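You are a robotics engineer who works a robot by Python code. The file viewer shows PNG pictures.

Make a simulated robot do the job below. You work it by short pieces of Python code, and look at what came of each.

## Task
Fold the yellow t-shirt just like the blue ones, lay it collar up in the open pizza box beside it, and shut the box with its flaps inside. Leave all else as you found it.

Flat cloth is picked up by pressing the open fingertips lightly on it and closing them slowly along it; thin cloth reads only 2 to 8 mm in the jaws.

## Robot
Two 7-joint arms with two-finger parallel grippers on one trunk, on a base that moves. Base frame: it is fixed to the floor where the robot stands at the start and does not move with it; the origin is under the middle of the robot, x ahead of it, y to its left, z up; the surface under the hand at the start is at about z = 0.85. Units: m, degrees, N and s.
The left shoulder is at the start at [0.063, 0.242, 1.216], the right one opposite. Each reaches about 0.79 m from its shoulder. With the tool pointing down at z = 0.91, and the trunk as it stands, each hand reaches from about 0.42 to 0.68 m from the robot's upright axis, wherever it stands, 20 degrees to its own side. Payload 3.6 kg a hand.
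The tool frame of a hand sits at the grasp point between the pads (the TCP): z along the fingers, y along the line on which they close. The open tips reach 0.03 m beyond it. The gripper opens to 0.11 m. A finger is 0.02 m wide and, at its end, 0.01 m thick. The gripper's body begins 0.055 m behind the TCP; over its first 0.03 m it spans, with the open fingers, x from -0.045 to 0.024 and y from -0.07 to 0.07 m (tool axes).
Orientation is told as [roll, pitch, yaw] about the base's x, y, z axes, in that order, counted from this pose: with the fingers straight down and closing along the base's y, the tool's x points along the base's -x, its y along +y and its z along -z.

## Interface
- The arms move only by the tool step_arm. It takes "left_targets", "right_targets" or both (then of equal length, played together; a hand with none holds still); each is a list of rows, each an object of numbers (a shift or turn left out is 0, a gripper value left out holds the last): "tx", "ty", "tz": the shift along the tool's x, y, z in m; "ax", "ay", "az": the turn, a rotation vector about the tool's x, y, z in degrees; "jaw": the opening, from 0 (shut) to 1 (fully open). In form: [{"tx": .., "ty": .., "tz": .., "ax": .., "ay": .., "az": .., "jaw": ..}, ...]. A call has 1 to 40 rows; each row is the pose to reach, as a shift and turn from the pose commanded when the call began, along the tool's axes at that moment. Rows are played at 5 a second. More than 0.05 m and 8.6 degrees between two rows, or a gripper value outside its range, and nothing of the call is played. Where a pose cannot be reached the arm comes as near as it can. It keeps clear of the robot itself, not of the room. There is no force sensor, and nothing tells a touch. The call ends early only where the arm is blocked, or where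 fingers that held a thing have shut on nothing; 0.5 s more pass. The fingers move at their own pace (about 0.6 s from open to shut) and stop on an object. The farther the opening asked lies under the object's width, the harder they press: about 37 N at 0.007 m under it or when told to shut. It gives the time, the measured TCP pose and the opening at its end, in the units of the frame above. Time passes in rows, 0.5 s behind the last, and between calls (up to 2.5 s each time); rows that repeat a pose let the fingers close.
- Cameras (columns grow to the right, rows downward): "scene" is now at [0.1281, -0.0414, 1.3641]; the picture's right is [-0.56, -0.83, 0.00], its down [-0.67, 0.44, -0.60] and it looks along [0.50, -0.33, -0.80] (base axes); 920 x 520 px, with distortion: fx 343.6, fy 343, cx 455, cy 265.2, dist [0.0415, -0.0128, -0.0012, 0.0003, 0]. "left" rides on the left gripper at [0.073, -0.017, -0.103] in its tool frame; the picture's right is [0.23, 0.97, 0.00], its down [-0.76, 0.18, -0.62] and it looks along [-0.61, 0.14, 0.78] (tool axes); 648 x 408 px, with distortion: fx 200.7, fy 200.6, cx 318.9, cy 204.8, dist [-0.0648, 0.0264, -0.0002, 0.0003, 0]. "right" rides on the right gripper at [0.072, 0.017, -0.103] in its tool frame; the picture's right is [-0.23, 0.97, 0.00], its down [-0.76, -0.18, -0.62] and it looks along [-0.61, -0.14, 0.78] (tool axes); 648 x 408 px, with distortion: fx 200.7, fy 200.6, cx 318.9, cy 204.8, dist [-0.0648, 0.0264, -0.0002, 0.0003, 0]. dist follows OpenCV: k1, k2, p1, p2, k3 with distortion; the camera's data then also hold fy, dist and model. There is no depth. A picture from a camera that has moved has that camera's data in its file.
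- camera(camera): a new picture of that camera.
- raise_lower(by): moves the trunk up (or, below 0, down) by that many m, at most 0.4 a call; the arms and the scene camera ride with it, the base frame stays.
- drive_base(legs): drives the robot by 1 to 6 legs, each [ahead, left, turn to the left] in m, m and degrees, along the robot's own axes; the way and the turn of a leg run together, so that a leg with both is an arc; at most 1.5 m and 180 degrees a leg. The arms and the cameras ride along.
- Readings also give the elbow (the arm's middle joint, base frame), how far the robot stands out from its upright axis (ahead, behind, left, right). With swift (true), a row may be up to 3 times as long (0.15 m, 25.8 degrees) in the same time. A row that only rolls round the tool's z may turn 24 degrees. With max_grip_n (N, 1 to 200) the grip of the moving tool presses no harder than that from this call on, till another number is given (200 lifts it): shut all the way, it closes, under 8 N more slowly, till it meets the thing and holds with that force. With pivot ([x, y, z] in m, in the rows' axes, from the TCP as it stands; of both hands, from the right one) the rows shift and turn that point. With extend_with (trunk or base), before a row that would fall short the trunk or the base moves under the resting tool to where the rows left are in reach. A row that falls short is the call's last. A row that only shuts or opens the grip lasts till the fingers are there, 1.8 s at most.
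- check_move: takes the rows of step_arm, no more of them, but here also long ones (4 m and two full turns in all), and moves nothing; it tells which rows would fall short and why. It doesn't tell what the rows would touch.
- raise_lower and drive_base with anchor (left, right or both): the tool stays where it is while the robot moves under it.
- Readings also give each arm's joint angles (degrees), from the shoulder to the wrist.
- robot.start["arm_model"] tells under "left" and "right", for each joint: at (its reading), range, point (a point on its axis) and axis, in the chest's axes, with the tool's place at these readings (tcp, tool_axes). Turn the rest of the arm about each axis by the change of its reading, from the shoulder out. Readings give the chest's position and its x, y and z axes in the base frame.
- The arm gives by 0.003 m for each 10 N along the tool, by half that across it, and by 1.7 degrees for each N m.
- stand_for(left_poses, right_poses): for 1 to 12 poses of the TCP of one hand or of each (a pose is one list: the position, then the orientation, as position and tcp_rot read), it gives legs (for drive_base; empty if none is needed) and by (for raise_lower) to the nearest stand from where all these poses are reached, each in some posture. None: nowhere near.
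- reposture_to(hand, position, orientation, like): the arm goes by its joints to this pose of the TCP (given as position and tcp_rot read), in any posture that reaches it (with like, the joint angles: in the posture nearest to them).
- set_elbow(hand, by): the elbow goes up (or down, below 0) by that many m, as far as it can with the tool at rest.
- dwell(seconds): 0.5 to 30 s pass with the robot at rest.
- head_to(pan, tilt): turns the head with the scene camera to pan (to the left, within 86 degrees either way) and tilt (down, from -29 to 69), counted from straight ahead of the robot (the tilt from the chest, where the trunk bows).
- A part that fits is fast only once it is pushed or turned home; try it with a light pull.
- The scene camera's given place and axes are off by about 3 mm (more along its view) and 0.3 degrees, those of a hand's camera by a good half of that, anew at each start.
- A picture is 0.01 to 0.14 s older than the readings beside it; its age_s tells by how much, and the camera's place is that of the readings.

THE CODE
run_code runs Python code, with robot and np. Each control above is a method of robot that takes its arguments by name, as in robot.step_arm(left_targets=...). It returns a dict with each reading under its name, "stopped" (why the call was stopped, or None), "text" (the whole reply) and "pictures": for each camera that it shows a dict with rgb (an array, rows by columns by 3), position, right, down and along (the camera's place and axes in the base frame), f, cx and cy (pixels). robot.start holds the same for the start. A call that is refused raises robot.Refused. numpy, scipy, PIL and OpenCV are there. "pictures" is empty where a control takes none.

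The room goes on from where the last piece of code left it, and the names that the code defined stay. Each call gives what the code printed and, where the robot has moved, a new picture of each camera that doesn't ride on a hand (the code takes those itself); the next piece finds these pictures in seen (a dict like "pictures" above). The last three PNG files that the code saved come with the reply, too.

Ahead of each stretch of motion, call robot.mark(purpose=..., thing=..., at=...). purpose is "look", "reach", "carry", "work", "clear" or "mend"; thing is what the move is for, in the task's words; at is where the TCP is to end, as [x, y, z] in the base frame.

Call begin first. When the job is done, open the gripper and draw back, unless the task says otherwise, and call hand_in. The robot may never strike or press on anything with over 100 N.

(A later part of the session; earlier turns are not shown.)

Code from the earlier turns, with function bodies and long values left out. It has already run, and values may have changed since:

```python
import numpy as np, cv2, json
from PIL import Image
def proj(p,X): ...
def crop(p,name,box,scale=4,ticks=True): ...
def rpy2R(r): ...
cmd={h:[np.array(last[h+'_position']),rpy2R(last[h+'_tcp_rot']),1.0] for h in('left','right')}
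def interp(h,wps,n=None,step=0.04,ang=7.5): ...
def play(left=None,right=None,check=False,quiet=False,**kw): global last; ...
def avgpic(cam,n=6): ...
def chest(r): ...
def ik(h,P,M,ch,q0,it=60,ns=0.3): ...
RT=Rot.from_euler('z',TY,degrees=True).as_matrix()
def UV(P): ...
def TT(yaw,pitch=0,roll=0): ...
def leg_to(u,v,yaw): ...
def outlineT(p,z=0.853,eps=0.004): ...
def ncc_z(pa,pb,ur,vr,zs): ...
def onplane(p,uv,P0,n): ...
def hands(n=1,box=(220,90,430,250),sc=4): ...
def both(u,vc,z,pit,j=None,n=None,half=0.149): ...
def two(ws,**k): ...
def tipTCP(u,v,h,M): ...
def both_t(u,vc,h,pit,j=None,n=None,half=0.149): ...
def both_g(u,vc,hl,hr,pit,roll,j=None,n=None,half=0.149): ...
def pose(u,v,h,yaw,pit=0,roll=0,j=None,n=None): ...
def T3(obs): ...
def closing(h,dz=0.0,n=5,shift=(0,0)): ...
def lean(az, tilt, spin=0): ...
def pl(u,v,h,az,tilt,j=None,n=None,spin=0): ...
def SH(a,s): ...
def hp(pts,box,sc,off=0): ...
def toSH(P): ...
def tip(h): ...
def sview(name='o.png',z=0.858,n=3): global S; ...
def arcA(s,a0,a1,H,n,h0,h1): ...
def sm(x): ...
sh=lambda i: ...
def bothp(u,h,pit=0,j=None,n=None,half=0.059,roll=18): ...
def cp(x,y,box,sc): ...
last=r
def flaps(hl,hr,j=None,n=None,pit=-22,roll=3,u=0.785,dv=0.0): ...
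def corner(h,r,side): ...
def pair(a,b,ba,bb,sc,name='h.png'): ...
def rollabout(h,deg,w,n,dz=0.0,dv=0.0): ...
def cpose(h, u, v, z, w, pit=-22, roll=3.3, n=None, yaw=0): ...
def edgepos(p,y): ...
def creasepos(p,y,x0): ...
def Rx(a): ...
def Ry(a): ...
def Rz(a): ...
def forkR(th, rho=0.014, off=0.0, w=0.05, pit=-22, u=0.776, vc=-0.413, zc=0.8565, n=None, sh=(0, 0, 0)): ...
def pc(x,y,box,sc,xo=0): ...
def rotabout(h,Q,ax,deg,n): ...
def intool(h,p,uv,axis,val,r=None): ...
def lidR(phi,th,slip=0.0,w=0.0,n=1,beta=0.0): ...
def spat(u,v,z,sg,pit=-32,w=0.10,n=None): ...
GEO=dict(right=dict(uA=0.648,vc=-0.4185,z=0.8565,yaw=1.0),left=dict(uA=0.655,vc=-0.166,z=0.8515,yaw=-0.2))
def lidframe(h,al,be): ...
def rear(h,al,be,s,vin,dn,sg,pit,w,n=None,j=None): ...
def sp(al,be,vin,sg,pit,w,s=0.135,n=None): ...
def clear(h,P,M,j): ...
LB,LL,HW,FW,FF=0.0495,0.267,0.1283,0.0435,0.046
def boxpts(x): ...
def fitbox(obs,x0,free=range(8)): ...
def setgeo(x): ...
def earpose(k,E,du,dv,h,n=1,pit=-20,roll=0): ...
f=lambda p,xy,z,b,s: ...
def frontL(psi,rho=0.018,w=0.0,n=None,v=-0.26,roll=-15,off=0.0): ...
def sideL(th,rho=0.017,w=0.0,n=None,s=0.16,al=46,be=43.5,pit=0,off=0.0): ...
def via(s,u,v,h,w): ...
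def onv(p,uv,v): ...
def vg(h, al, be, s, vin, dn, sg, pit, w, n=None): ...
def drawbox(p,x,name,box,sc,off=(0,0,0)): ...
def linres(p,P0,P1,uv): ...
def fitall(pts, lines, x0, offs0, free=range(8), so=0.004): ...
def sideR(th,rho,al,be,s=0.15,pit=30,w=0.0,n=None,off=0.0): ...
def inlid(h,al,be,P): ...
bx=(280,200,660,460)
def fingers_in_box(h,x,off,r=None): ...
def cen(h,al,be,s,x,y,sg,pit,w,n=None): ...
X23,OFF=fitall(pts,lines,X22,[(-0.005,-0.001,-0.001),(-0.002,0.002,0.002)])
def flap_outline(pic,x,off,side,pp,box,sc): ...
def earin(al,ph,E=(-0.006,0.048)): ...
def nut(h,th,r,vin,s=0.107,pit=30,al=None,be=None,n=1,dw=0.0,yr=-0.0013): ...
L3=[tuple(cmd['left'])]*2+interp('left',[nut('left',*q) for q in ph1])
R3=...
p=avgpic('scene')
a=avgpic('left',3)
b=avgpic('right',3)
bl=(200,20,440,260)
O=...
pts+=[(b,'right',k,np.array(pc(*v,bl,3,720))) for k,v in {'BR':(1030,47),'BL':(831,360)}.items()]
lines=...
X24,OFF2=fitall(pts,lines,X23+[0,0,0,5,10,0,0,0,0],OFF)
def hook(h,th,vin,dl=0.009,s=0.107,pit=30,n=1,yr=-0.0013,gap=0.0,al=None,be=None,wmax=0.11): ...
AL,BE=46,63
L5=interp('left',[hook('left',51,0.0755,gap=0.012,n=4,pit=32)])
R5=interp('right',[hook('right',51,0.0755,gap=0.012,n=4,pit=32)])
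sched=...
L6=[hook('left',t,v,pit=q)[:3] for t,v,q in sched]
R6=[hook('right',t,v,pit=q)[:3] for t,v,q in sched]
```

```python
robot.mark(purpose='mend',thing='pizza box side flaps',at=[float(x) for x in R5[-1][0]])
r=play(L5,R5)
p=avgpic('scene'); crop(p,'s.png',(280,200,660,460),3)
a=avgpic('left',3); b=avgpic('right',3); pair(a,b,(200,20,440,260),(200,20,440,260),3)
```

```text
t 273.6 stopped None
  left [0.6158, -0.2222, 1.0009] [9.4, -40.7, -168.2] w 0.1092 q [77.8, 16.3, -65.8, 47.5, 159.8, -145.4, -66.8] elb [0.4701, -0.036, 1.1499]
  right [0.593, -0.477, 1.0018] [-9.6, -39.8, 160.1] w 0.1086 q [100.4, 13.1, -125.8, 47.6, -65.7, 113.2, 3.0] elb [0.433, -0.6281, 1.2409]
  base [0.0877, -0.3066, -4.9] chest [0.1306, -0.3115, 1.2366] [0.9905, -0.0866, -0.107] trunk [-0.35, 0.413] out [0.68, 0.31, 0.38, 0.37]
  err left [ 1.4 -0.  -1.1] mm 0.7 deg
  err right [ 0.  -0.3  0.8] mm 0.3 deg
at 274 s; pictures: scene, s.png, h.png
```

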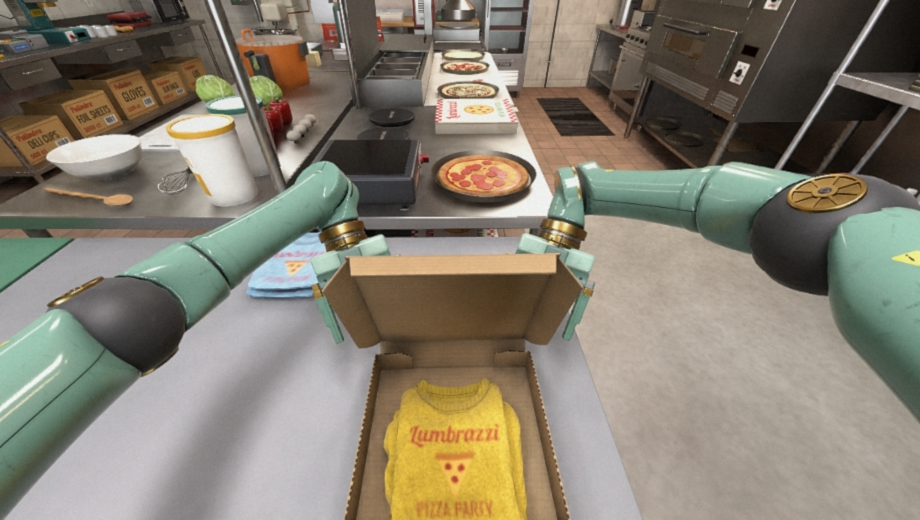

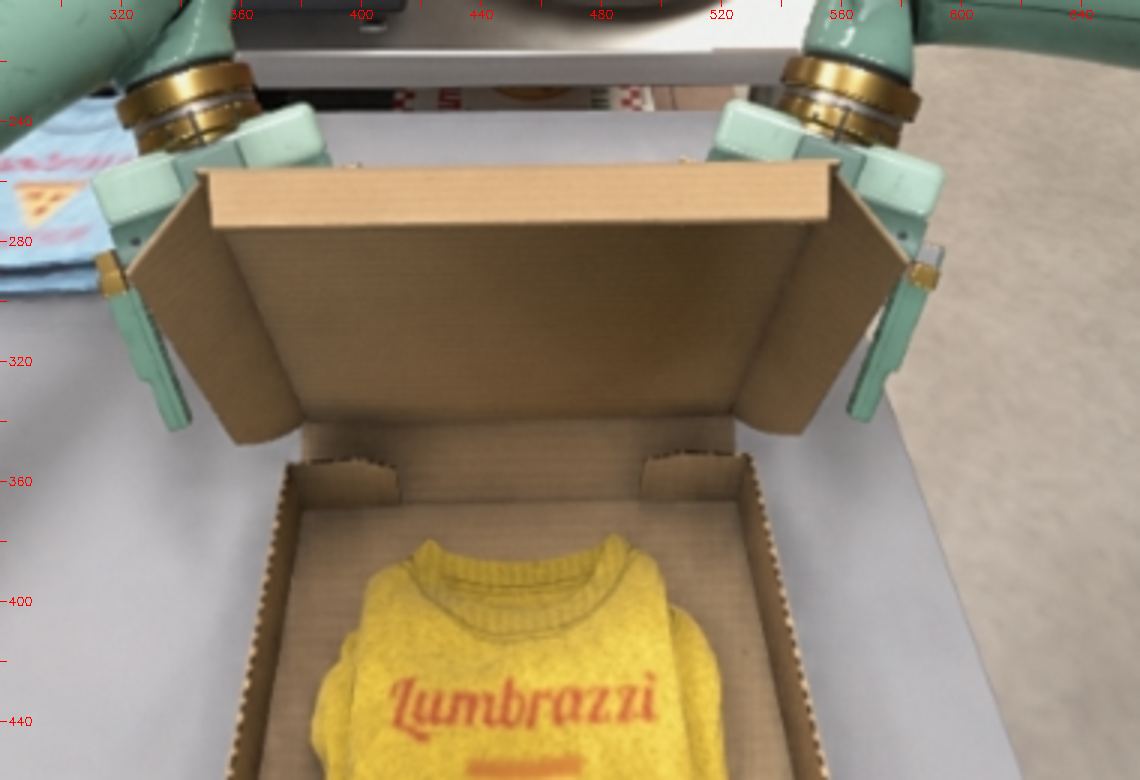

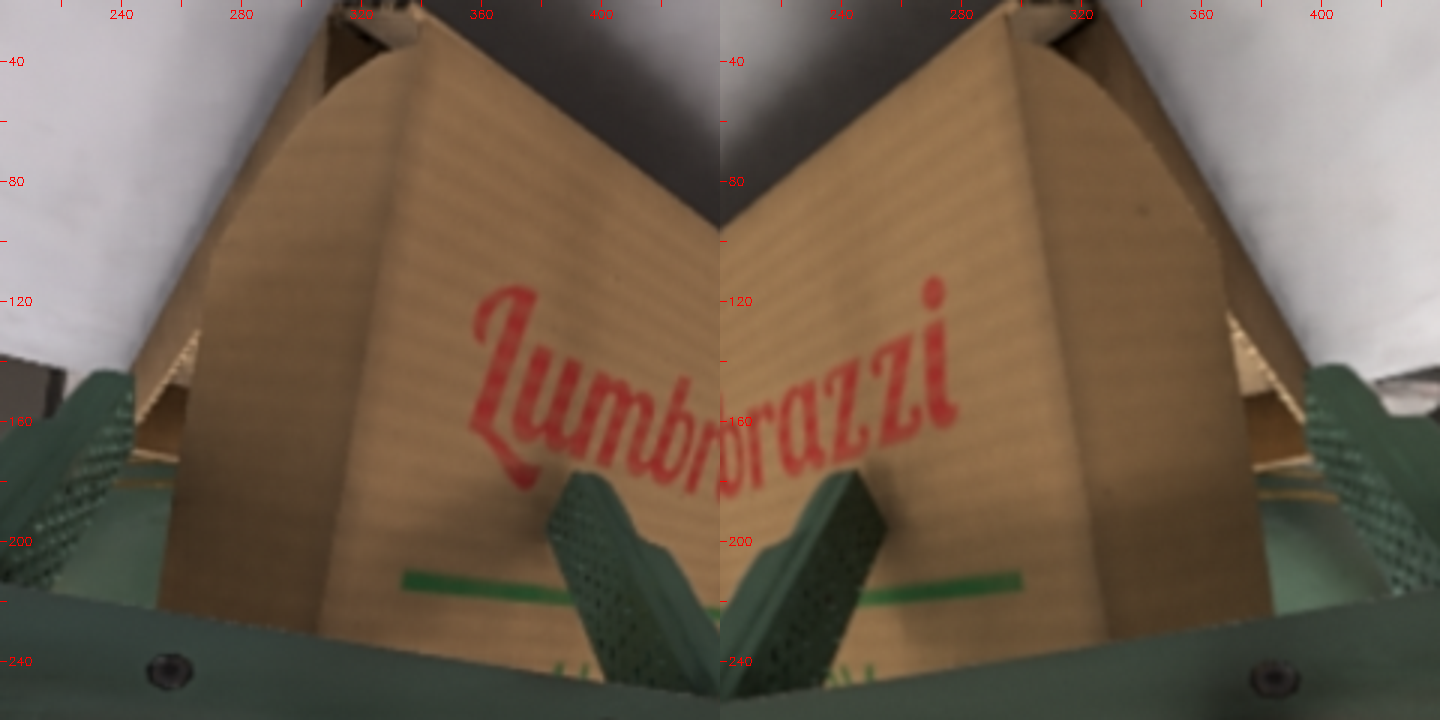

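```python
O={'CL':(196,171),'CR':(840,161),'EL':(212,227),'ER':(828,218),'FL':(128,276),'FR':(906,265),'KL':(236,444),'KR':(802,433),'BL':(303,423),'BR':(733,416),'WL':(288,465),'WR':(749,455)}
pts=[(p,'scene',k,np.array(pc(*v,bx,3))) for k,v in O.items()]
pts+=[(a,'left',k,np.array(pc(*v,bl,3))) for k,v in {'BL':(418,12)}.items()]
pts+=[(b,'right',k,np.array(pc(*v,bl,3,720))) for k,v in {'BR':(1008,10)}.items()]
lines=[(a,'left','KL','FL',np.array(pc(*v,bl,3))) for v in((205,290),(160,600))]+[(a,'left','NL','cL',np.array(pc(*v,bl,3))) for v in((410,120),(360,400),(322,630))]+[(a,'left','BL','BR',np.array(pc(715,226,bl,3)))]
lines+=[(b,'right','KR','FR',np.array(pc(*v,bl,3,720))) for v in((1226,300),(1273,610))]+[(b,'right','NR','cR',np.array(pc(*v,bl,3,720))) for v in((1020,120),(1068,400),(1108,635))]+[(b,'right','BL','BR',np.array(pc(725,227,bl,3,720)))]
X25,OFF2=fitall(pts,lines,X23,OFF)
fingers_in_box('left',X25,OFF2[0]); fingers_in_box('right',X25,OFF2[1])
# finger corners drawn into the pictures
def drawfing(pic,h,name,box,sc,r=None):
    r=r or last; P=np.array(r[h+'_position']); M=rpy2R(r[h+'_tcp_rot']); w=r[h+'_grip_width']; im=np.array(Image.open(name))
    for sy in(-1,1):
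        q=proj(pic,[P+M@[sx,sy*w/2,z] for sx,z in((-0.01,0.0),(-0.01,0.03),(0.01,0.03),(0.01,0.0))]); q=((q-box[:2]+0.5)*sc).round().astype(np.int32); cv2.polylines(im,[q],False,(0,255,255),1)
    Image.fromarray(im).save(name)
drawbox(p,X25,'s.png',bx,3); drawfing(p,'left','s.png',bx,3); drawfing(p,'right','s.png',bx,3)
drawbox(a,X25,'h.png',bl,4,OFF2[0]); drawfing(a,'left','h.png',bl,4); drawbox(b,X25,'g.png',bl,4,OFF2[1]); drawfing(b,'right','g.png',bl,4)
```

```text
uA 0.6249 v0 -0.3011 yaw 0.8 alpha 44.0 beta 62.4 (phi 106.4) L 48.8 R 50.0 front 60.3 tilt 0.0 rms 0.65 offs mm [-3.3  0.1  5.3 -7.   0.6  6.3]
left rear [([0.1032, 0.0629, -0.0004], 'r 0.0629 ang -179.6'), ([0.0865, 0.0588, -0.0108], 'r 0.0598 ang -169.6')]
left front [([0.1015, -0.0378, 0.0418], 'r 0.0563 ang 47.8'), ([0.0848, -0.0419, 0.0314], 'r 0.0524 ang 36.9')]
right rear [([0.1033, 0.0617, 0.0012], 'r 0.0617 ang 178.9'), ([0.0869, 0.0574, -0.0093], 'r 0.0582 ang -170.8')]
right front [([0.1015, -0.0379, 0.0445], 'r 0.0584 ang 49.6'), ([0.0851, -0.0422, 0.0339], 'r 0.0541 ang 38.8')]
at 274 s; pictures: s.png, h.png, g.png
```

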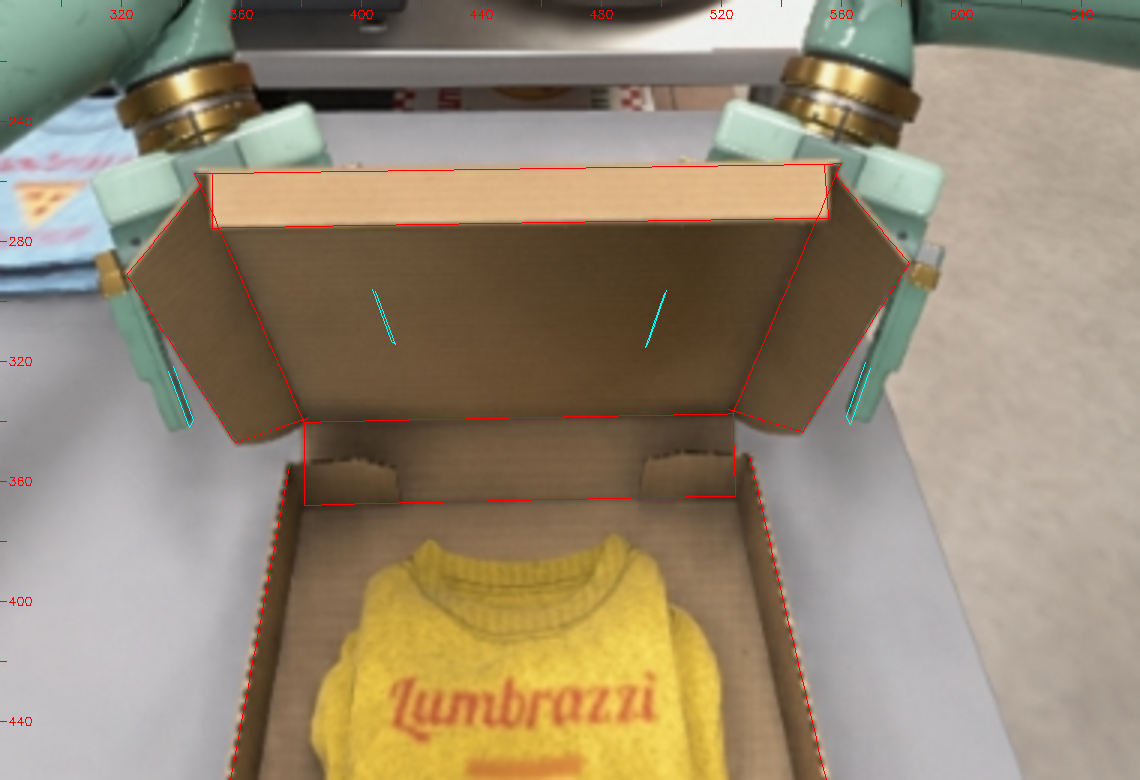

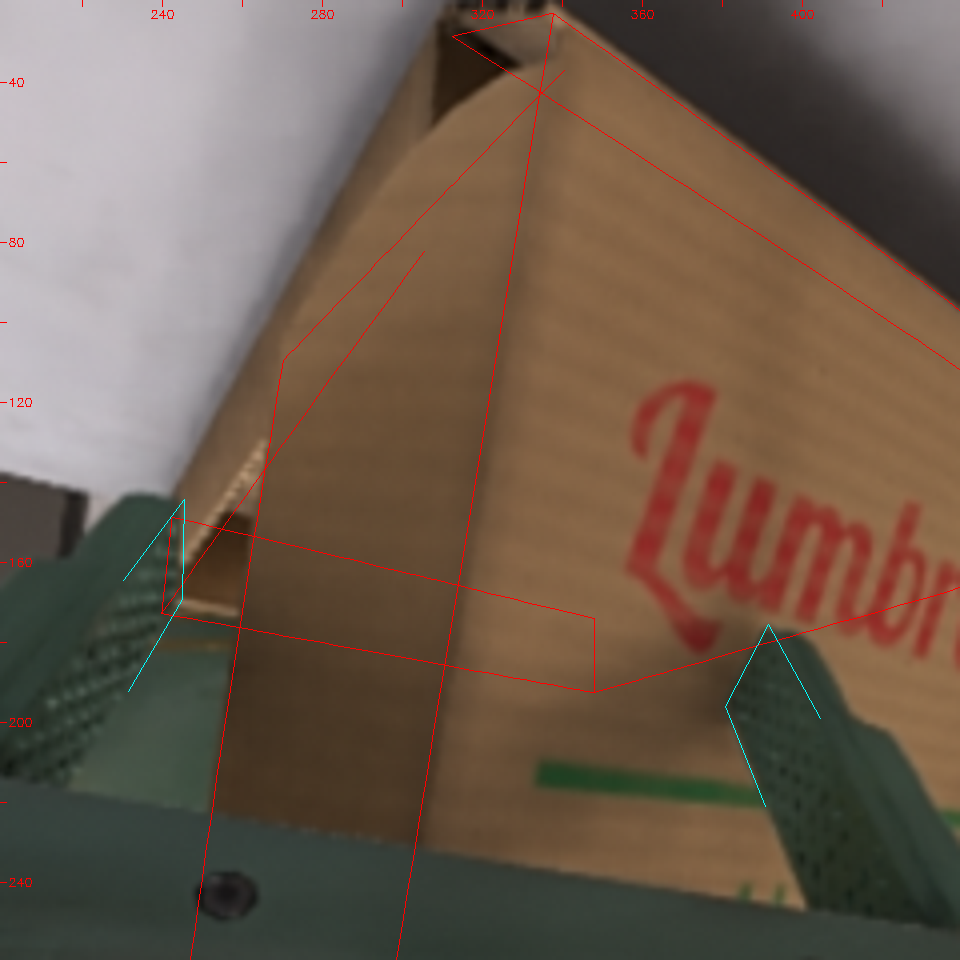

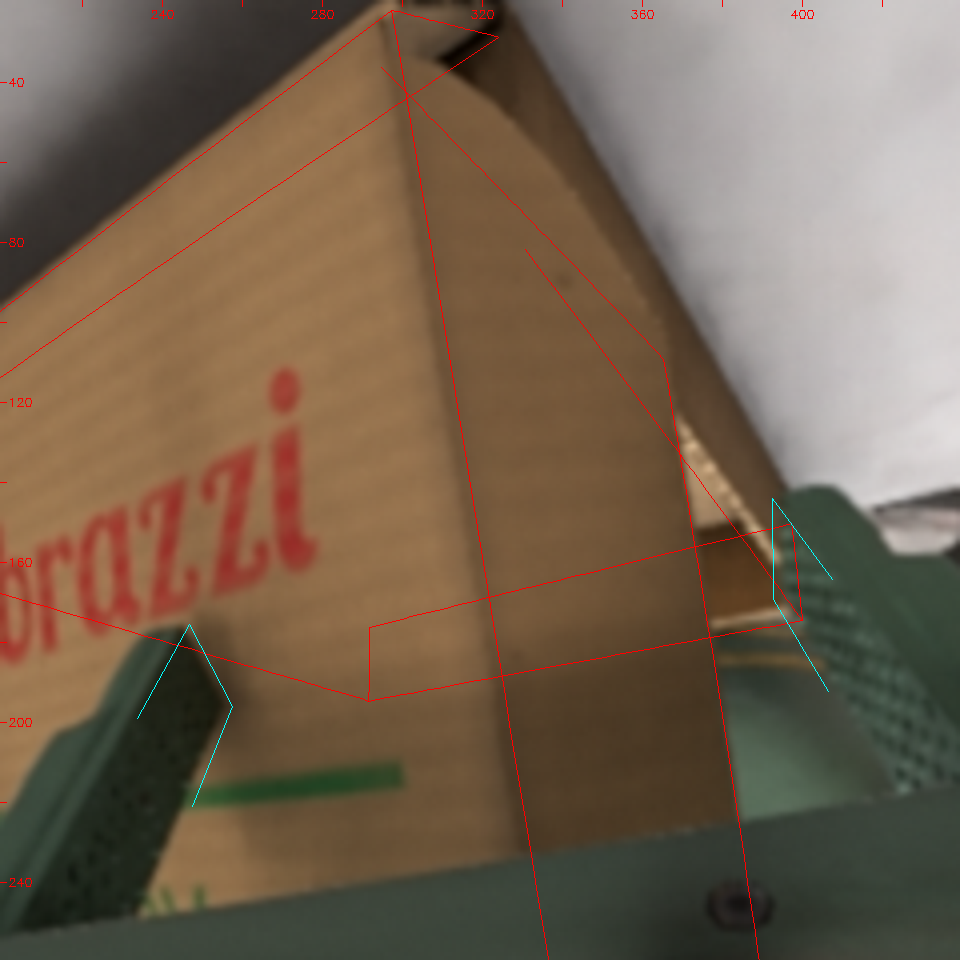

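```python
AL,BE=44,62.4
def regeo(h,al,be,want,yaw):
    GEO[h]['yaw']=yaw; P,M,j=cmd[h]; k=1 if h=='right' else -1
    Bp,F=lidframe(h,al,be); Q=P+M@[-0.01,-k*j*0.055,0.03]; d=RT.T@(Q-(Bp+F@np.array([want[0],k*want[1],want[2]])))
    GEO[h]['uA']+=d[0]; GEO[h]['vc']+=d[1]; GEO[h]['z']+=d[2]; print(h,{q:round(float(v),4) for q,v in GEO[h].items()})
regeo('left',AL,BE,(0.1065,0.0629,-0.0016),0.8); regeo('right',AL,BE,(0.1065,0.0617,-0.0011),0.8)
sch1=[(49.5,0.069,32,-0.0013,0.005),(50,0.0742,32,-0.0013,0),(60,0.0748,32,-0.0018,0),(72,0.0745,31,-0.0025,0),(84,0.072,30,-0.003,0),(96,0.067,29,-0.003,0)]
mk=lambda h,S,dl=0.009:interp(h,[hook(h,t,v+g,dl=dl,pit=q,yr=y,gap=g,s=0.1065) for t,v,q,y,g in S])
L6=mk('left',sch1); R6=mk('right',sch1)
for w in R6: print(inlid('right',AL,BE,w[0]+w[1]@[-0.01,-w[2]*0.055,0.03]),inlid('right',AL,BE,w[0]+w[1]@[-0.01,w[2]*0.055,0.03]),round(w[2]*110,1))
robot.mark(purpose='work',thing='pizza box side flaps',at=[float(x) for x in R6[-1][0]])
r=play(L6,R6)
p=avgpic('scene'); crop(p,'s.png',bx,3)
a=avgpic('left',3); b=avgpic('right',3); pair(a,b,bl,bl,3)
```

```text
left {'uA': 0.6179, 'vc': -0.1727, 'z': 0.8553, 'yaw': 0.8}
right {'uA': 0.6178, 'vc': -0.4284, 'z': 0.8545, 'yaw': 0.8}
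[ 0.1065  0.069  -0.0013] [ 0.1065 -0.0308  0.0405] 108.2
[ 0.1065  0.0742 -0.0013] [ 0.1065 -0.0255  0.0408] 108.2
[ 0.1065  0.0748 -0.0018] [ 0.1065 -0.0188  0.0451] 104.7
[ 0.1065  0.0745 -0.0025] [ 0.1065 -0.01    0.0487] 98.8
[ 0.1065  0.072  -0.003 ] [ 0.1065 -0.0005  0.0504] 90.0
[ 0.1065  0.067  -0.003 ] [0.1065 0.0093 0.05  ] 78.3
t 275.7 stopped None
  left [0.6074, -0.2369, 0.9964] [15.8, -48.1, -154.0] w 0.0786 q [69.1, 23.1, -57.2, 59.0, 152.1, -125.5, -63.3] elb [0.4499, 0.0039, 1.1141]
  right [0.5872, -0.4598, 0.9969] [-16.0, -47.7, 146.9] w 0.0792 q [95.0, 22.9, -114.1, 57.2, -58.1, 99.5, 23.8] elb [0.417, -0.676, 1.217]
  base [0.0877, -0.3066, -4.9] chest [0.1307, -0.3113, 1.2368] [0.9905, -0.0866, -0.1069] trunk [-0.35, 0.413] out [0.66, 0.31, 0.42, 0.42]
  err left [ 2.5  1.1 -1.2] mm 0.7 deg
  err right [ 0.2 -1.1  0.2] mm 0.3 deg
at 276 s; pictures: scene, s.png, h.png
```

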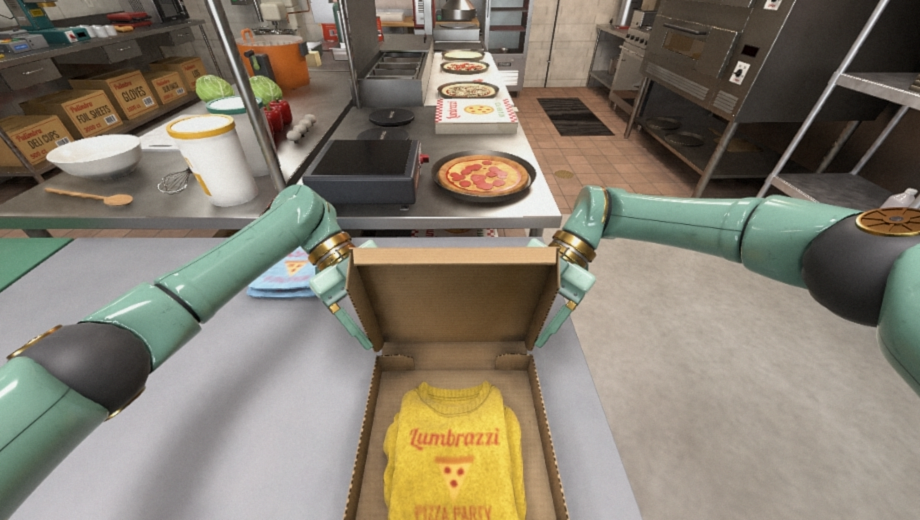

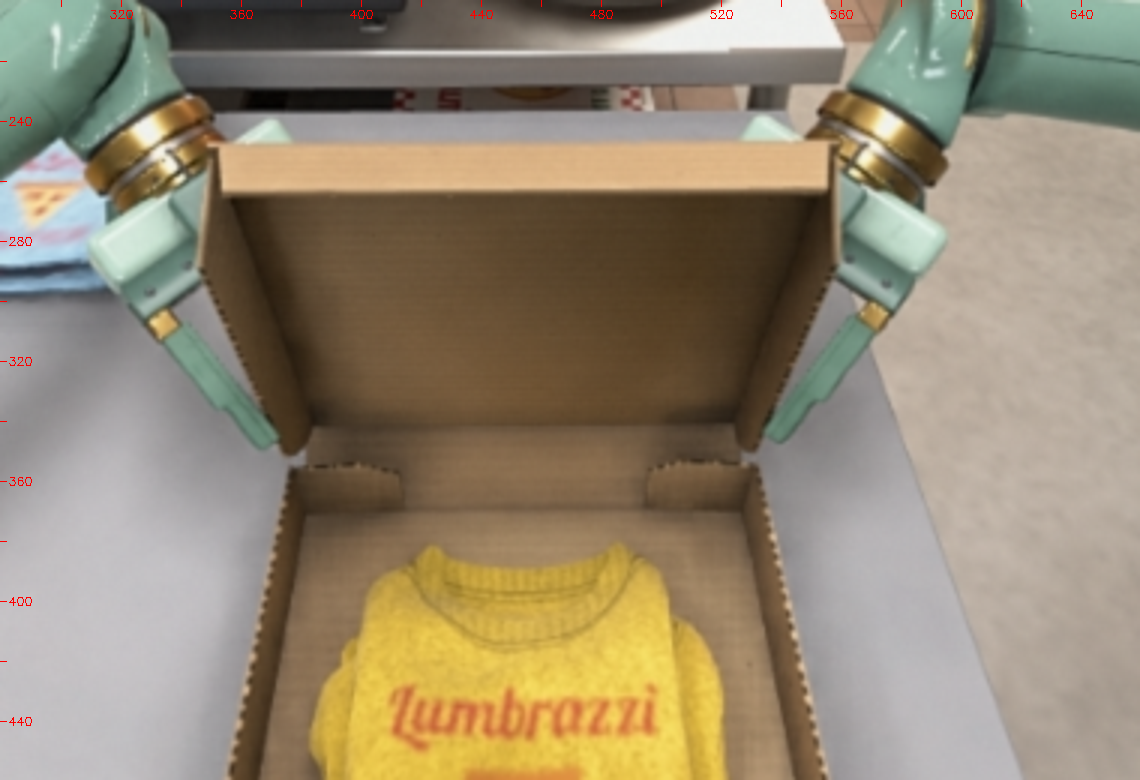

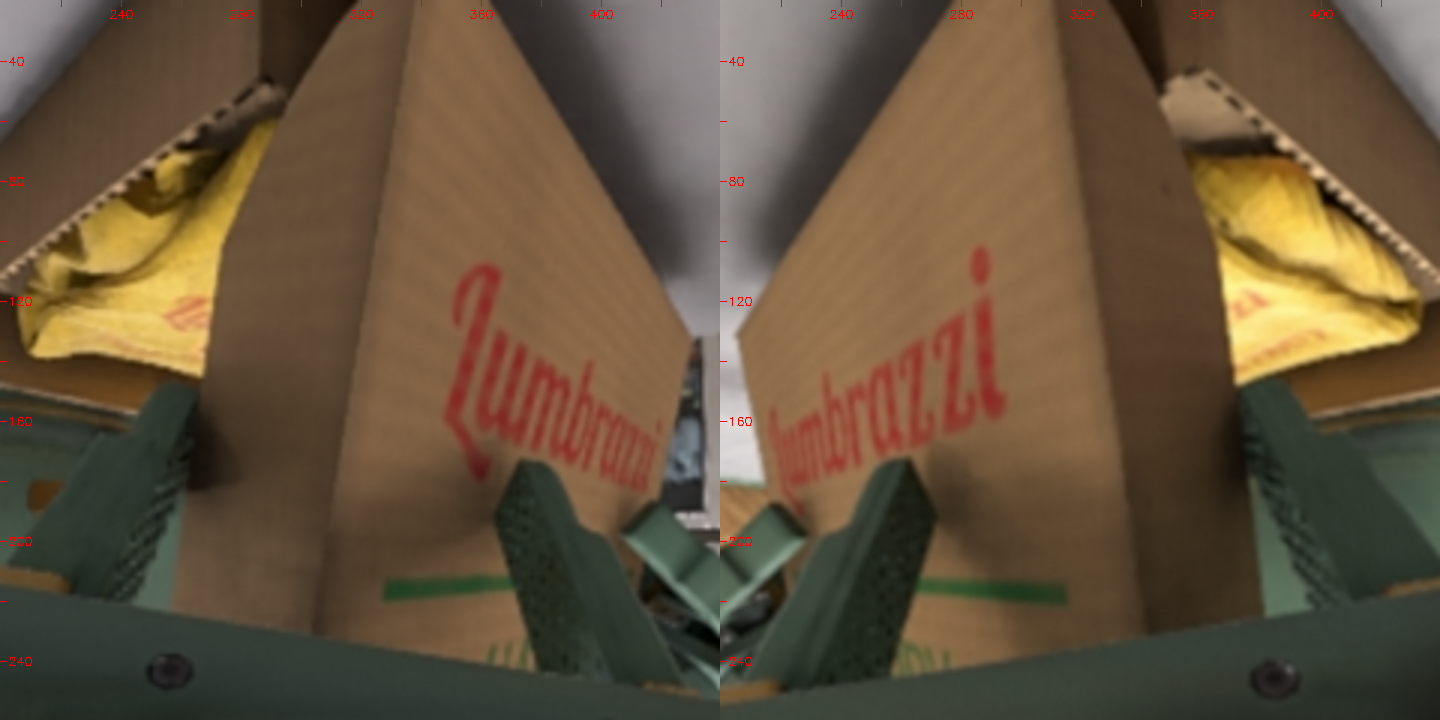

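```python
O={'CL':(212,146),'CR':(836,141),'EL':(223,195),'ER':(826,191),'FL':(199,268),'FR':(838,263),'KL':(287,455),'KR':(752,450),'BL':(306,427),'BR':(737,424),'WL':(290,468),'WR':(757,464)}
pts=[(p,'scene',k,np.array(pc(*v,bx,3))) for k,v in O.items()]
pts+=[(a,'left',k,np.array(pc(*v,bl,3))) for k,v in {'BR':(692,338),'KL':(223,245),'WL':(268,78)}.items()]
pts+=[(b,'right',k,np.array(pc(*v,bl,3,720))) for k,v in {'BL':(737,335),'KR':(1215,238),'WR':(1203,70)}.items()]
lines=[(a,'left','KL','FL',np.array(pc(*v,bl,3))) for v in((207,350),(174,600))]+[(a,'left','NL','cL',np.array(pc(*v,bl,3))) for v in((404,60),(362,340),(313,625))]+[(a,'left','BL','BR',np.array(pc(505,10,bl,3)))]
lines+=[(b,'right','KR','FR',np.array(pc(*v,bl,3,720))) for v in((1232,350),(1264,610))]+[(b,'right','NR','cR',np.array(pc(*v,bl,3,720))) for v in((1063,60),(1105,340),(1145,625))]+[(b,'right','BL','BR',np.array(pc(952,10,bl,3,720)))]
x0=X25.copy(); x0[5:7]=90
X26,OFF2=fitall(pts,lines,x0,OFF)
fingers_in_box('left',X26,OFF2[0]); fingers_in_box('right',X26,OFF2[1])
drawbox(a,X26,'h.png',bl,4,OFF2[0]); drawfing(a,'left','h.png',bl,4)
```

```text
uA 0.6211 v0 -0.3033 yaw 0.1 alpha 44.0 beta 58.9 (phi 102.9) L 86.6 R 92.8 front 63.8 tilt 0.0 rms 1.05 offs mm [ -4.2  -1.8  -2.1 -10.9   3.9  -3.8]
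left rear [([0.1086, 0.0615, -0.0021], 'r 0.0616 ang -178.1'), ([0.0916, 0.0548, -0.01], 'r 0.0557 ang -169.7')]
left front [([0.1064, 0.0043, 0.0518], 'r 0.0520 ang 94.8'), ([0.0893, -0.0024, 0.0439], 'r 0.0440 ang 86.8')]
right rear [([0.1103, 0.0657, -0.005], 'r 0.0659 ang -175.6'), ([0.0933, 0.0592, -0.0132], 'r 0.0607 ang -167.4')]
right front [([0.1074, 0.0067, 0.0477], 'r 0.0482 ang 98.0'), ([0.0903, 0.0002, 0.0396], 'r 0.0396 ang 90.3')]
at 276 s; pictures: h.png
```

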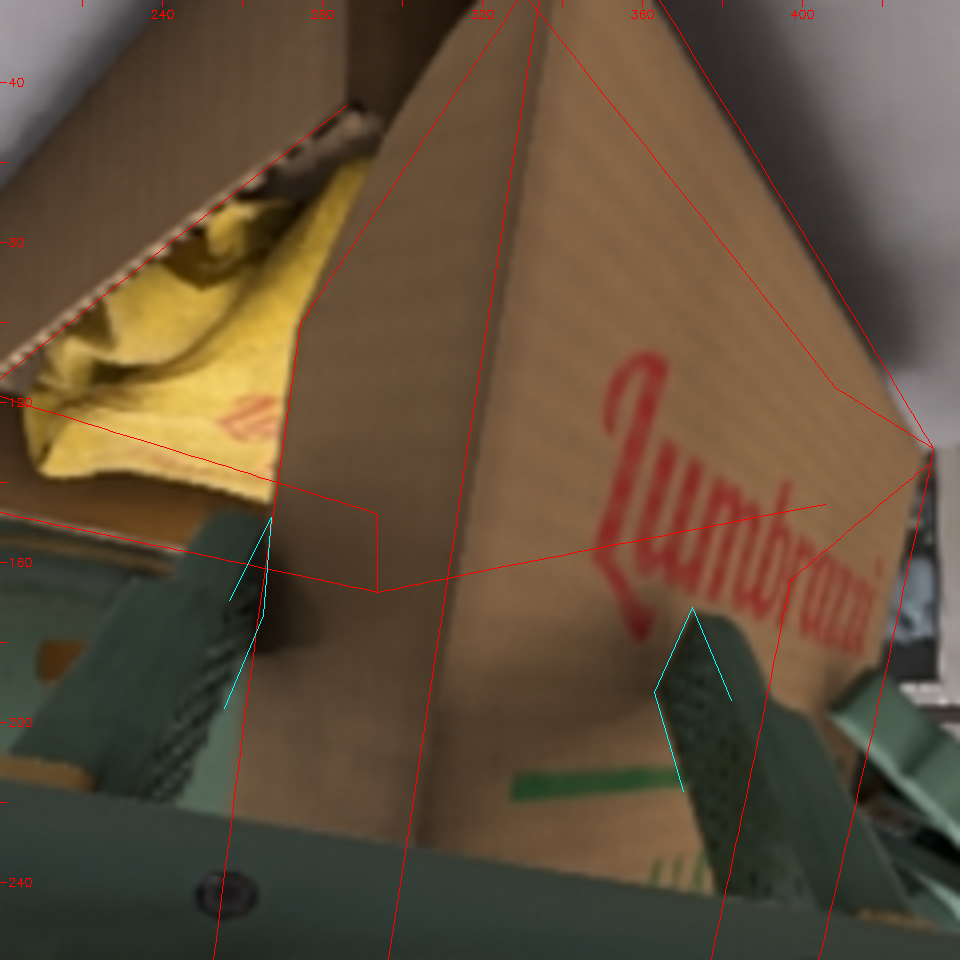

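```python
AL,BE=44,59.5
regeo('left',AL,BE,(0.110,0.0635,-0.0028),0.5); regeo('right',AL,BE,(0.110,0.0662,-0.003),0.5)
sch2=[(101,0.064,28,-0.0028,0),(111,0.0605,26,-0.0025,0),(121,0.0575,24,-0.002,0),(131,0.055,22,-0.0018,0),(141,0.0535,20,-0.0015,0),(151,0.053,18,-0.0013,0),(161,0.053,16,-0.0013,0)]
mk2=lambda h:interp(h,[hook(h,t,v,dl=0.0095,pit=q,yr=y,s=0.110) for t,v,q,y,g in sch2]+[cen(h,AL,BE,0.101,0.0503,0.0018,0,15,0.008,1),cen(h,AL,BE,0.101,0.0503,0.0015,0,15,0.0,1)])
L7=mk2('left'); R7=mk2('right')
for w in R7: print(inlid('right',AL,BE,w[0]+w[1]@[-0.01,-w[2]*0.055,0.03]),inlid('right',AL,BE,w[0]+w[1]@[-0.01,w[2]*0.055,0.03]),round(w[2]*110,1))
c=play(L7,R7,check=True)
if 'every' in c['text']:
    robot.mark(purpose='work',thing='pizza box side flaps',at=[float(x) for x in R7[-1][0]])
    r=play(L7,R7,max_grip_n=20)
    p=avgpic('scene'); crop(p,'s.png',bx,3)
    a=avgpic('left',3); b=avgpic('right',3); pair(a,b,bl,bl,3)
```

```text
left {'uA': 0.614, 'vc': -0.1762, 'z': 0.8507, 'yaw': 0.5}
right {'uA': 0.613, 'vc': -0.4276, 'z': 0.8498, 'yaw': 0.5}
[ 0.11    0.064  -0.0028] [0.11   0.0139 0.0495] 72.4
[ 0.11    0.0605 -0.0025] [0.11   0.0219 0.0469] 62.7
[ 0.11    0.0575 -0.002 ] [0.11   0.0293 0.043 ] 53.1
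[ 0.11    0.055  -0.0018] [0.11   0.0361 0.0378] 43.8
[ 0.11    0.0535 -0.0015] [0.11   0.042  0.0315] 35.0
[ 0.11    0.053  -0.0013] [0.11   0.0466 0.0245] 26.6
[ 0.11    0.053  -0.0013] [0.11   0.0501 0.0169] 18.4
[ 0.1107  0.0529 -0.0022] [0.1107 0.0529 0.0058] 8.0
[0.1107 0.0529 0.0015] [0.1107 0.0529 0.0015] 0.0
every row is in reach
Traceback (most recent call last):
  File "code164", line 10, in <module>
    r=play(L7,R7,max_grip_n=20)
  File "code4", line 25, in play
    r=robot.step_arm(**{h+'_targets':[row(h,*w) for w in tr[h][i:i+40]] for h in tr},**kw)
Refused: row 8 steps farther than a row can; nothing moved
at 276 s; pictures: scene
```

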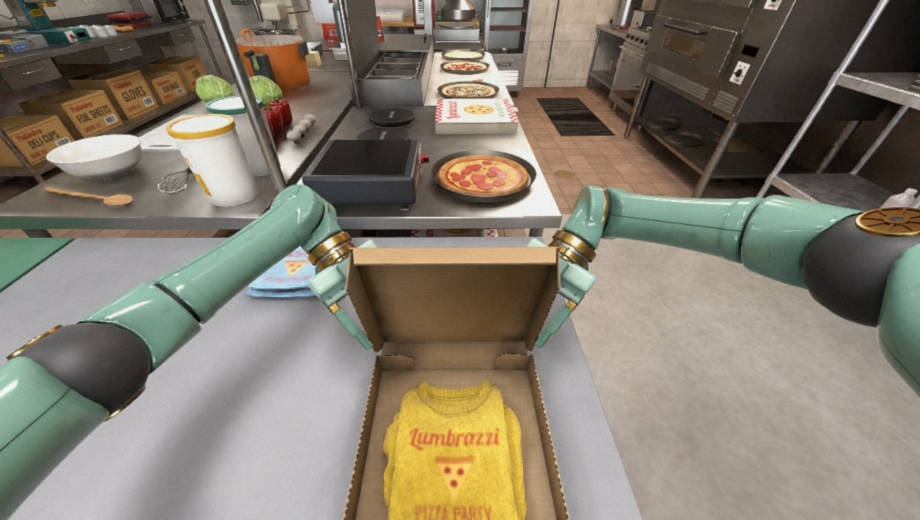

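```python
mk2=lambda h:interp(h,[hook(h,t,v,dl=0.0095,pit=q,yr=y,s=0.110) for t,v,q,y,g in sch2]+[cen(h,AL,BE,0.1005,0.0503,0.0028,-2,15,0.009,1),cen(h,AL,BE,0.1005,0.0503,0.0015,-1,15,0.0,1)])
L7=mk2('left'); R7=mk2('right')
robot.mark(purpose='work',thing='pizza box side flaps',at=[float(x) for x in R7[-1][0]])
r=play(L7,R7,max_grip_n=20)
p=avgpic('scene'); crop(p,'s.png',bx,3)
a=avgpic('left',3); b=avgpic('right',3); pair(a,b,bl,bl,3)
```

```text
t 278.2 stopped None
  left [0.6082, -0.2455, 0.9896] [42.0, -70.3, -134.6] w 0.0369 q [40.4, 34.1, -37.0, 84.9, 135.8, -73.3, -67.7] elb [0.3541, 0.0728, 1.0262]
  right [0.5884, -0.4544, 0.9896] [-42.6, -69.9, 128.0] w 0.0435 q [75.4, 44.8, -94.9, 83.0, -27.1, 52.9, 47.0] elb [0.3359, -0.7721, 1.147]
  base [0.0877, -0.3066, -4.9] chest [0.1305, -0.3114, 1.2369] [0.9905, -0.0867, -0.1067] trunk [-0.35, 0.413] out [0.57, 0.31, 0.48, 0.51]
  err left [ 1.7  0.3 -0.9] mm 0.9 deg
  err right [-0.4 -0.6  0. ] mm 0.3 deg
at 278 s; pictures: scene, s.png, h.png
```

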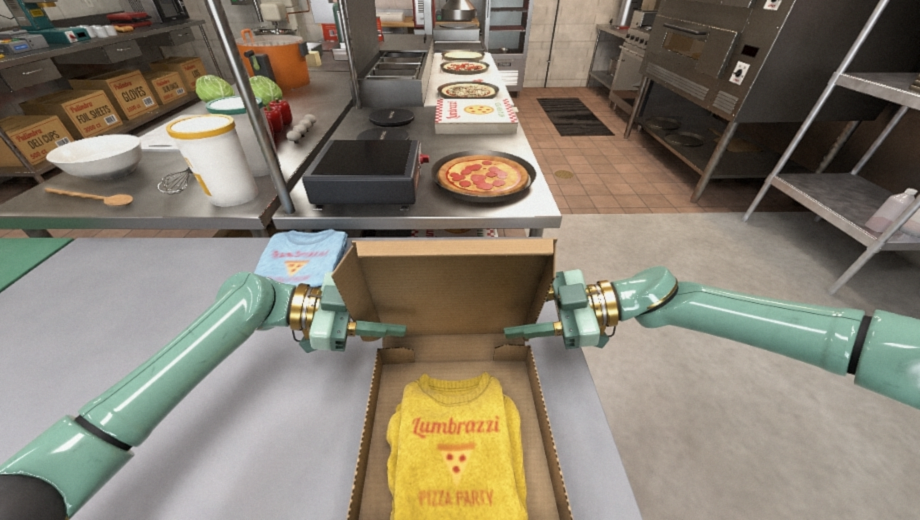

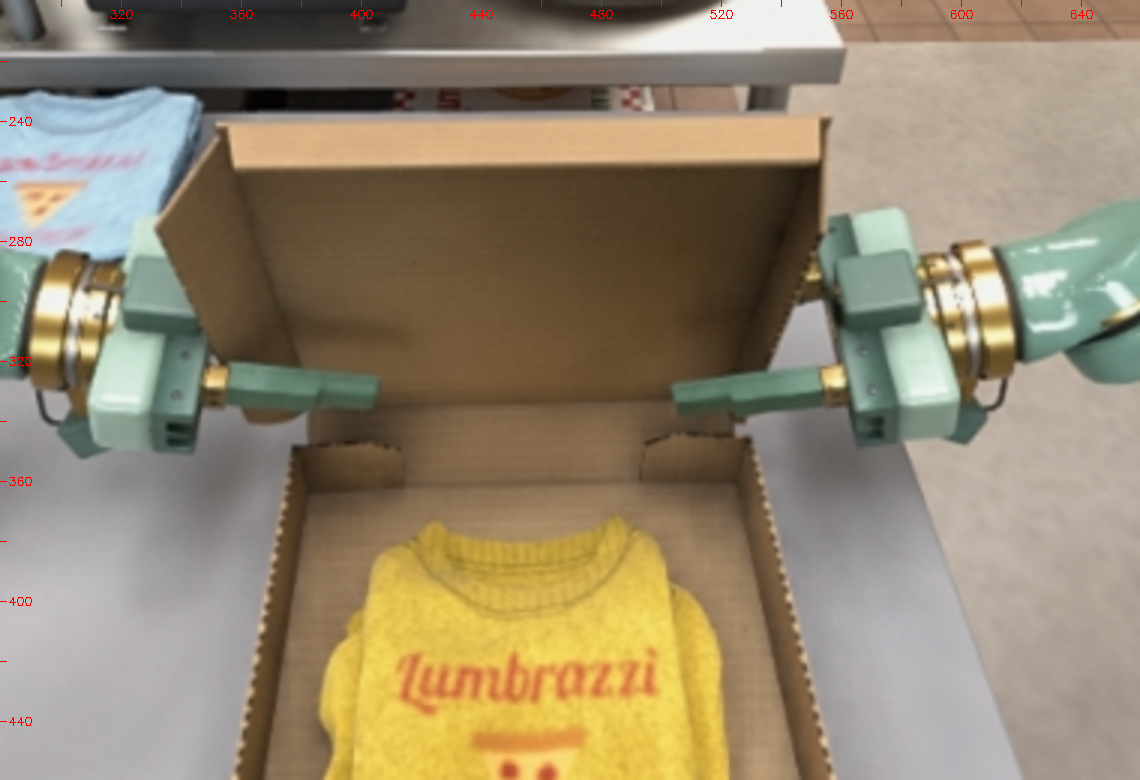

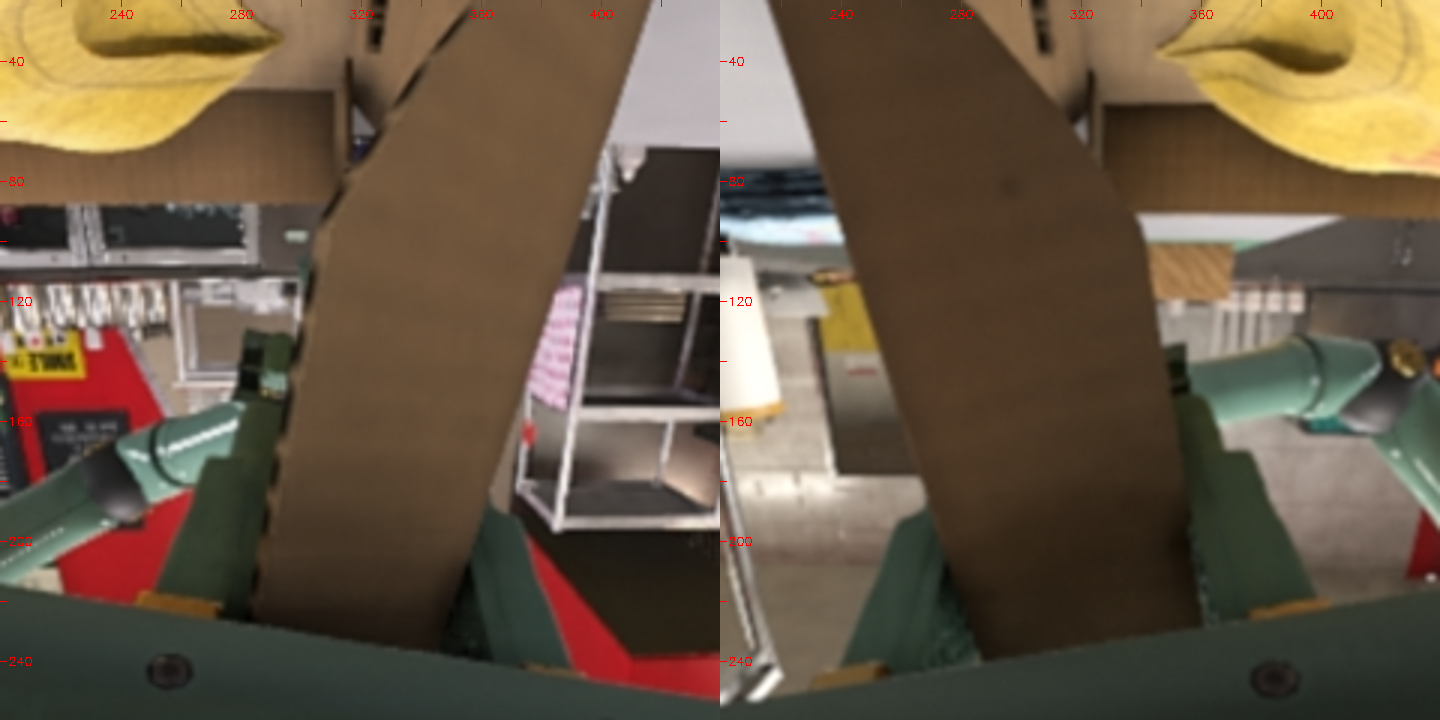

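```python
O={'CL':(219,126),'CR':(831,119),'EL':(234,169),'ER':(818,163),'FL':(158,227),'FR':(824,233),'KL':(246,421),'KR':(742,420),'BR':(735,401),'WL':(293,448),'WR':(749,437)}
pts=[(p,'scene',k,np.array(pc(*v,bx,3))) for k,v in O.items()]
pts+=[(a,'left',k,np.array(pc(*v,bl,3))) for k,v in {'KL':(322,220),'WR':(343,205)}.items()]
pts+=[(b,'right',k,np.array(pc(*v,bl,3,720))) for k,v in {'KR':(1140,222)}.items()]
lines=[(a,'left','KL','FL',np.array(pc(*v,bl,3))) for v in((300,340),(256,600))]+[(a,'left','NL','cL',np.array(pc(*v,bl,3))) for v in((640,15),(545,305),(440,630))]
lines+=[(b,'right','KR','FR',np.array(pc(*v,bl,3,720))) for v in((1168,370),(1202,610))]+[(b,'right','NR','cR',np.array(pc(*v,bl,3,720))) for v in((775,15),(870,310),(980,645))]
x0=X26.copy(); x0[5]=58; x0[0]=0.638
X27,OFF2=fitall(pts,lines,x0,[(-0.004,0,0),(-0.007,0.002,0)],so=0.002)
fingers_in_box('left',X27,OFF2[0]); fingers_in_box('right',X27,OFF2[1])
drawbox(p,X27,'s.png',bx,3); drawfing(p,'left','s.png',bx,3); drawfing(p,'right','s.png',bx,3)
```

```text
uA 0.6378 v0 -0.3038 yaw 1.0 alpha 45.1 beta 58.0 (phi 103.2) L 54.4 R 98.7 front 63.1 tilt 0.0 rms 0.78 offs mm [-3.4 -1.3  1.  -7.7  3.6  0.1]
left rear [([0.1094, 0.0519, -0.0002], 'r 0.0519 ang -179.8'), ([0.09, 0.0468, -0.0002], 'r 0.0468 ang -179.8')]
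left front [([0.1095, 0.0514, 0.0367], 'r 0.0632 ang 144.5'), ([0.0901, 0.0463, 0.0367], 'r 0.0591 ang 141.6')]
right rear [([0.111, 0.0537, -0.001], 'r 0.0537 ang -178.9'), ([0.0917, 0.0485, -0.0012], 'r 0.0485 ang -178.6')]
right front [([0.1108, 0.0531, 0.0425], 'r 0.0680 ang 141.4'), ([0.0915, 0.048, 0.0423], 'r 0.0640 ang 138.6')]
at 278 s; pictures: s.png
```

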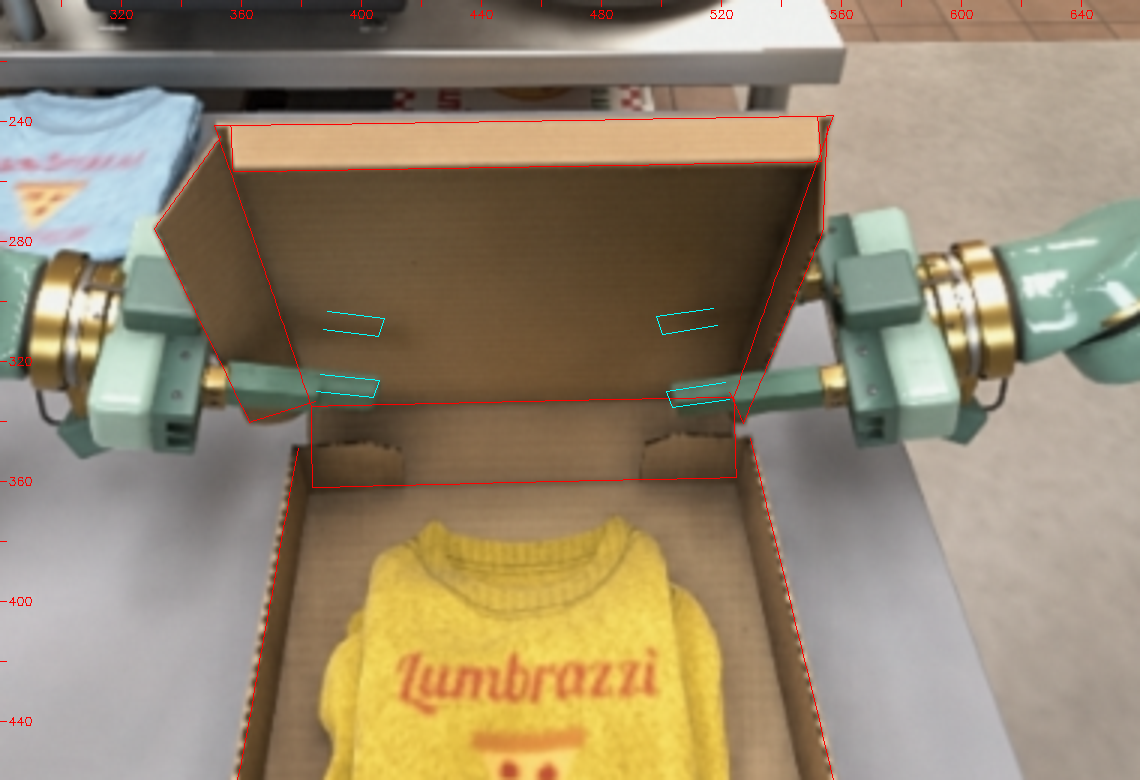

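```python
AL,BE=45,58.2
for h in('left','right'): cmd[h][2]=last[h+'_grip_width']/0.11
regeo('left',AL,BE,(0.110,0.0522,-0.0013),0.8); regeo('right',AL,BE,(0.111,0.0532,-0.0013),0.8)
def back(h):
    o=[(None,None,0.05/0.11,1)]
    for sg,vin,pit in((-5,0.040,16),(-13,0.041,18),(-21,0.044,20),(-29,0.048,22),(-37,0.052,24),(-45,0.056,26),(-53,0.060,28),(-60,0.063,30),(-66.3,0.0655,32)):
        t=np.radians(-sg); w=min(0.1085,max(0.052,(vin+0.028)*np.sin(t)+0.036*np.cos(t)+0.009))
        o.append(vg(h,AL,BE,0.110,vin,-0.0016,sg,pit,w,1))
    return interp(h,o)
L8=back('left'); R8=back('right')
for w in R8: print(inlid('right',AL,BE,w[0]+w[1]@[-0.01,-w[2]*0.055,0.03]),inlid('right',AL,BE,w[0]+w[1]@[-0.01,w[2]*0.055,0.03]),round(w[2]*110,1))
c=play(L8,R8,check=True)
if 'every' in c['text']:
    robot.mark(purpose='mend',thing='pizza box side flaps',at=[float(x) for x in R8[-1][0]])
    r=play(L8,R8,max_grip_n=200)
    p=avgpic('scene'); crop(p,'s.png',bx,3)
    a=avgpic('left',3); b=avgpic('right',3); pair(a,b,bl,bl,3)
```

```text
left {'uA': 0.6289, 'vc': -0.1771, 'z': 0.8538, 'yaw': 0.8}
right {'uA': 0.6319, 'vc': -0.4274, 'z': 0.8526, 'yaw': 0.8}
[ 0.111   0.0532 -0.0045] [0.1108 0.0526 0.0454] 50.0
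[ 0.11    0.04   -0.0016] [0.11   0.0355 0.0502] 52.0
[ 0.11    0.041  -0.0016] [0.11   0.0276 0.0565] 59.6
[ 0.11    0.044  -0.0016] [0.11   0.0195 0.0623] 68.4
[ 0.11    0.048  -0.0016] [0.11   0.0105 0.066 ] 77.3
[ 0.11    0.052  -0.0016] [0.11   0.0003 0.067 ] 85.9
[ 0.11    0.056  -0.0016] [ 0.11   -0.0104  0.0648] 93.9
[ 0.11    0.06   -0.0016] [ 0.11   -0.0206  0.0592] 100.9
[ 0.11    0.063  -0.0016] [ 0.11   -0.0286  0.0513] 105.8
[ 0.11    0.0655 -0.0016] [ 0.11   -0.0338  0.042 ] 108.5
left hand would fall short: row 10 (row 10: joint 5, 6 at its end (1 is at the shoulder); short by 0.005 m and 6.0 degrees; another posture of the arm reaches the last pose; with extend_with the robot looks for a place from which the rows are in reach)
right hand would fall short: row 10 (row 10: the arm is stretched; short by 0.004 m and 3.0 degrees; the last pose is in reach with the trunk moved by -0.15 m; with extend_with the robot looks for a place from which the rows are in reach)
at 278 s; pictures: scene
```

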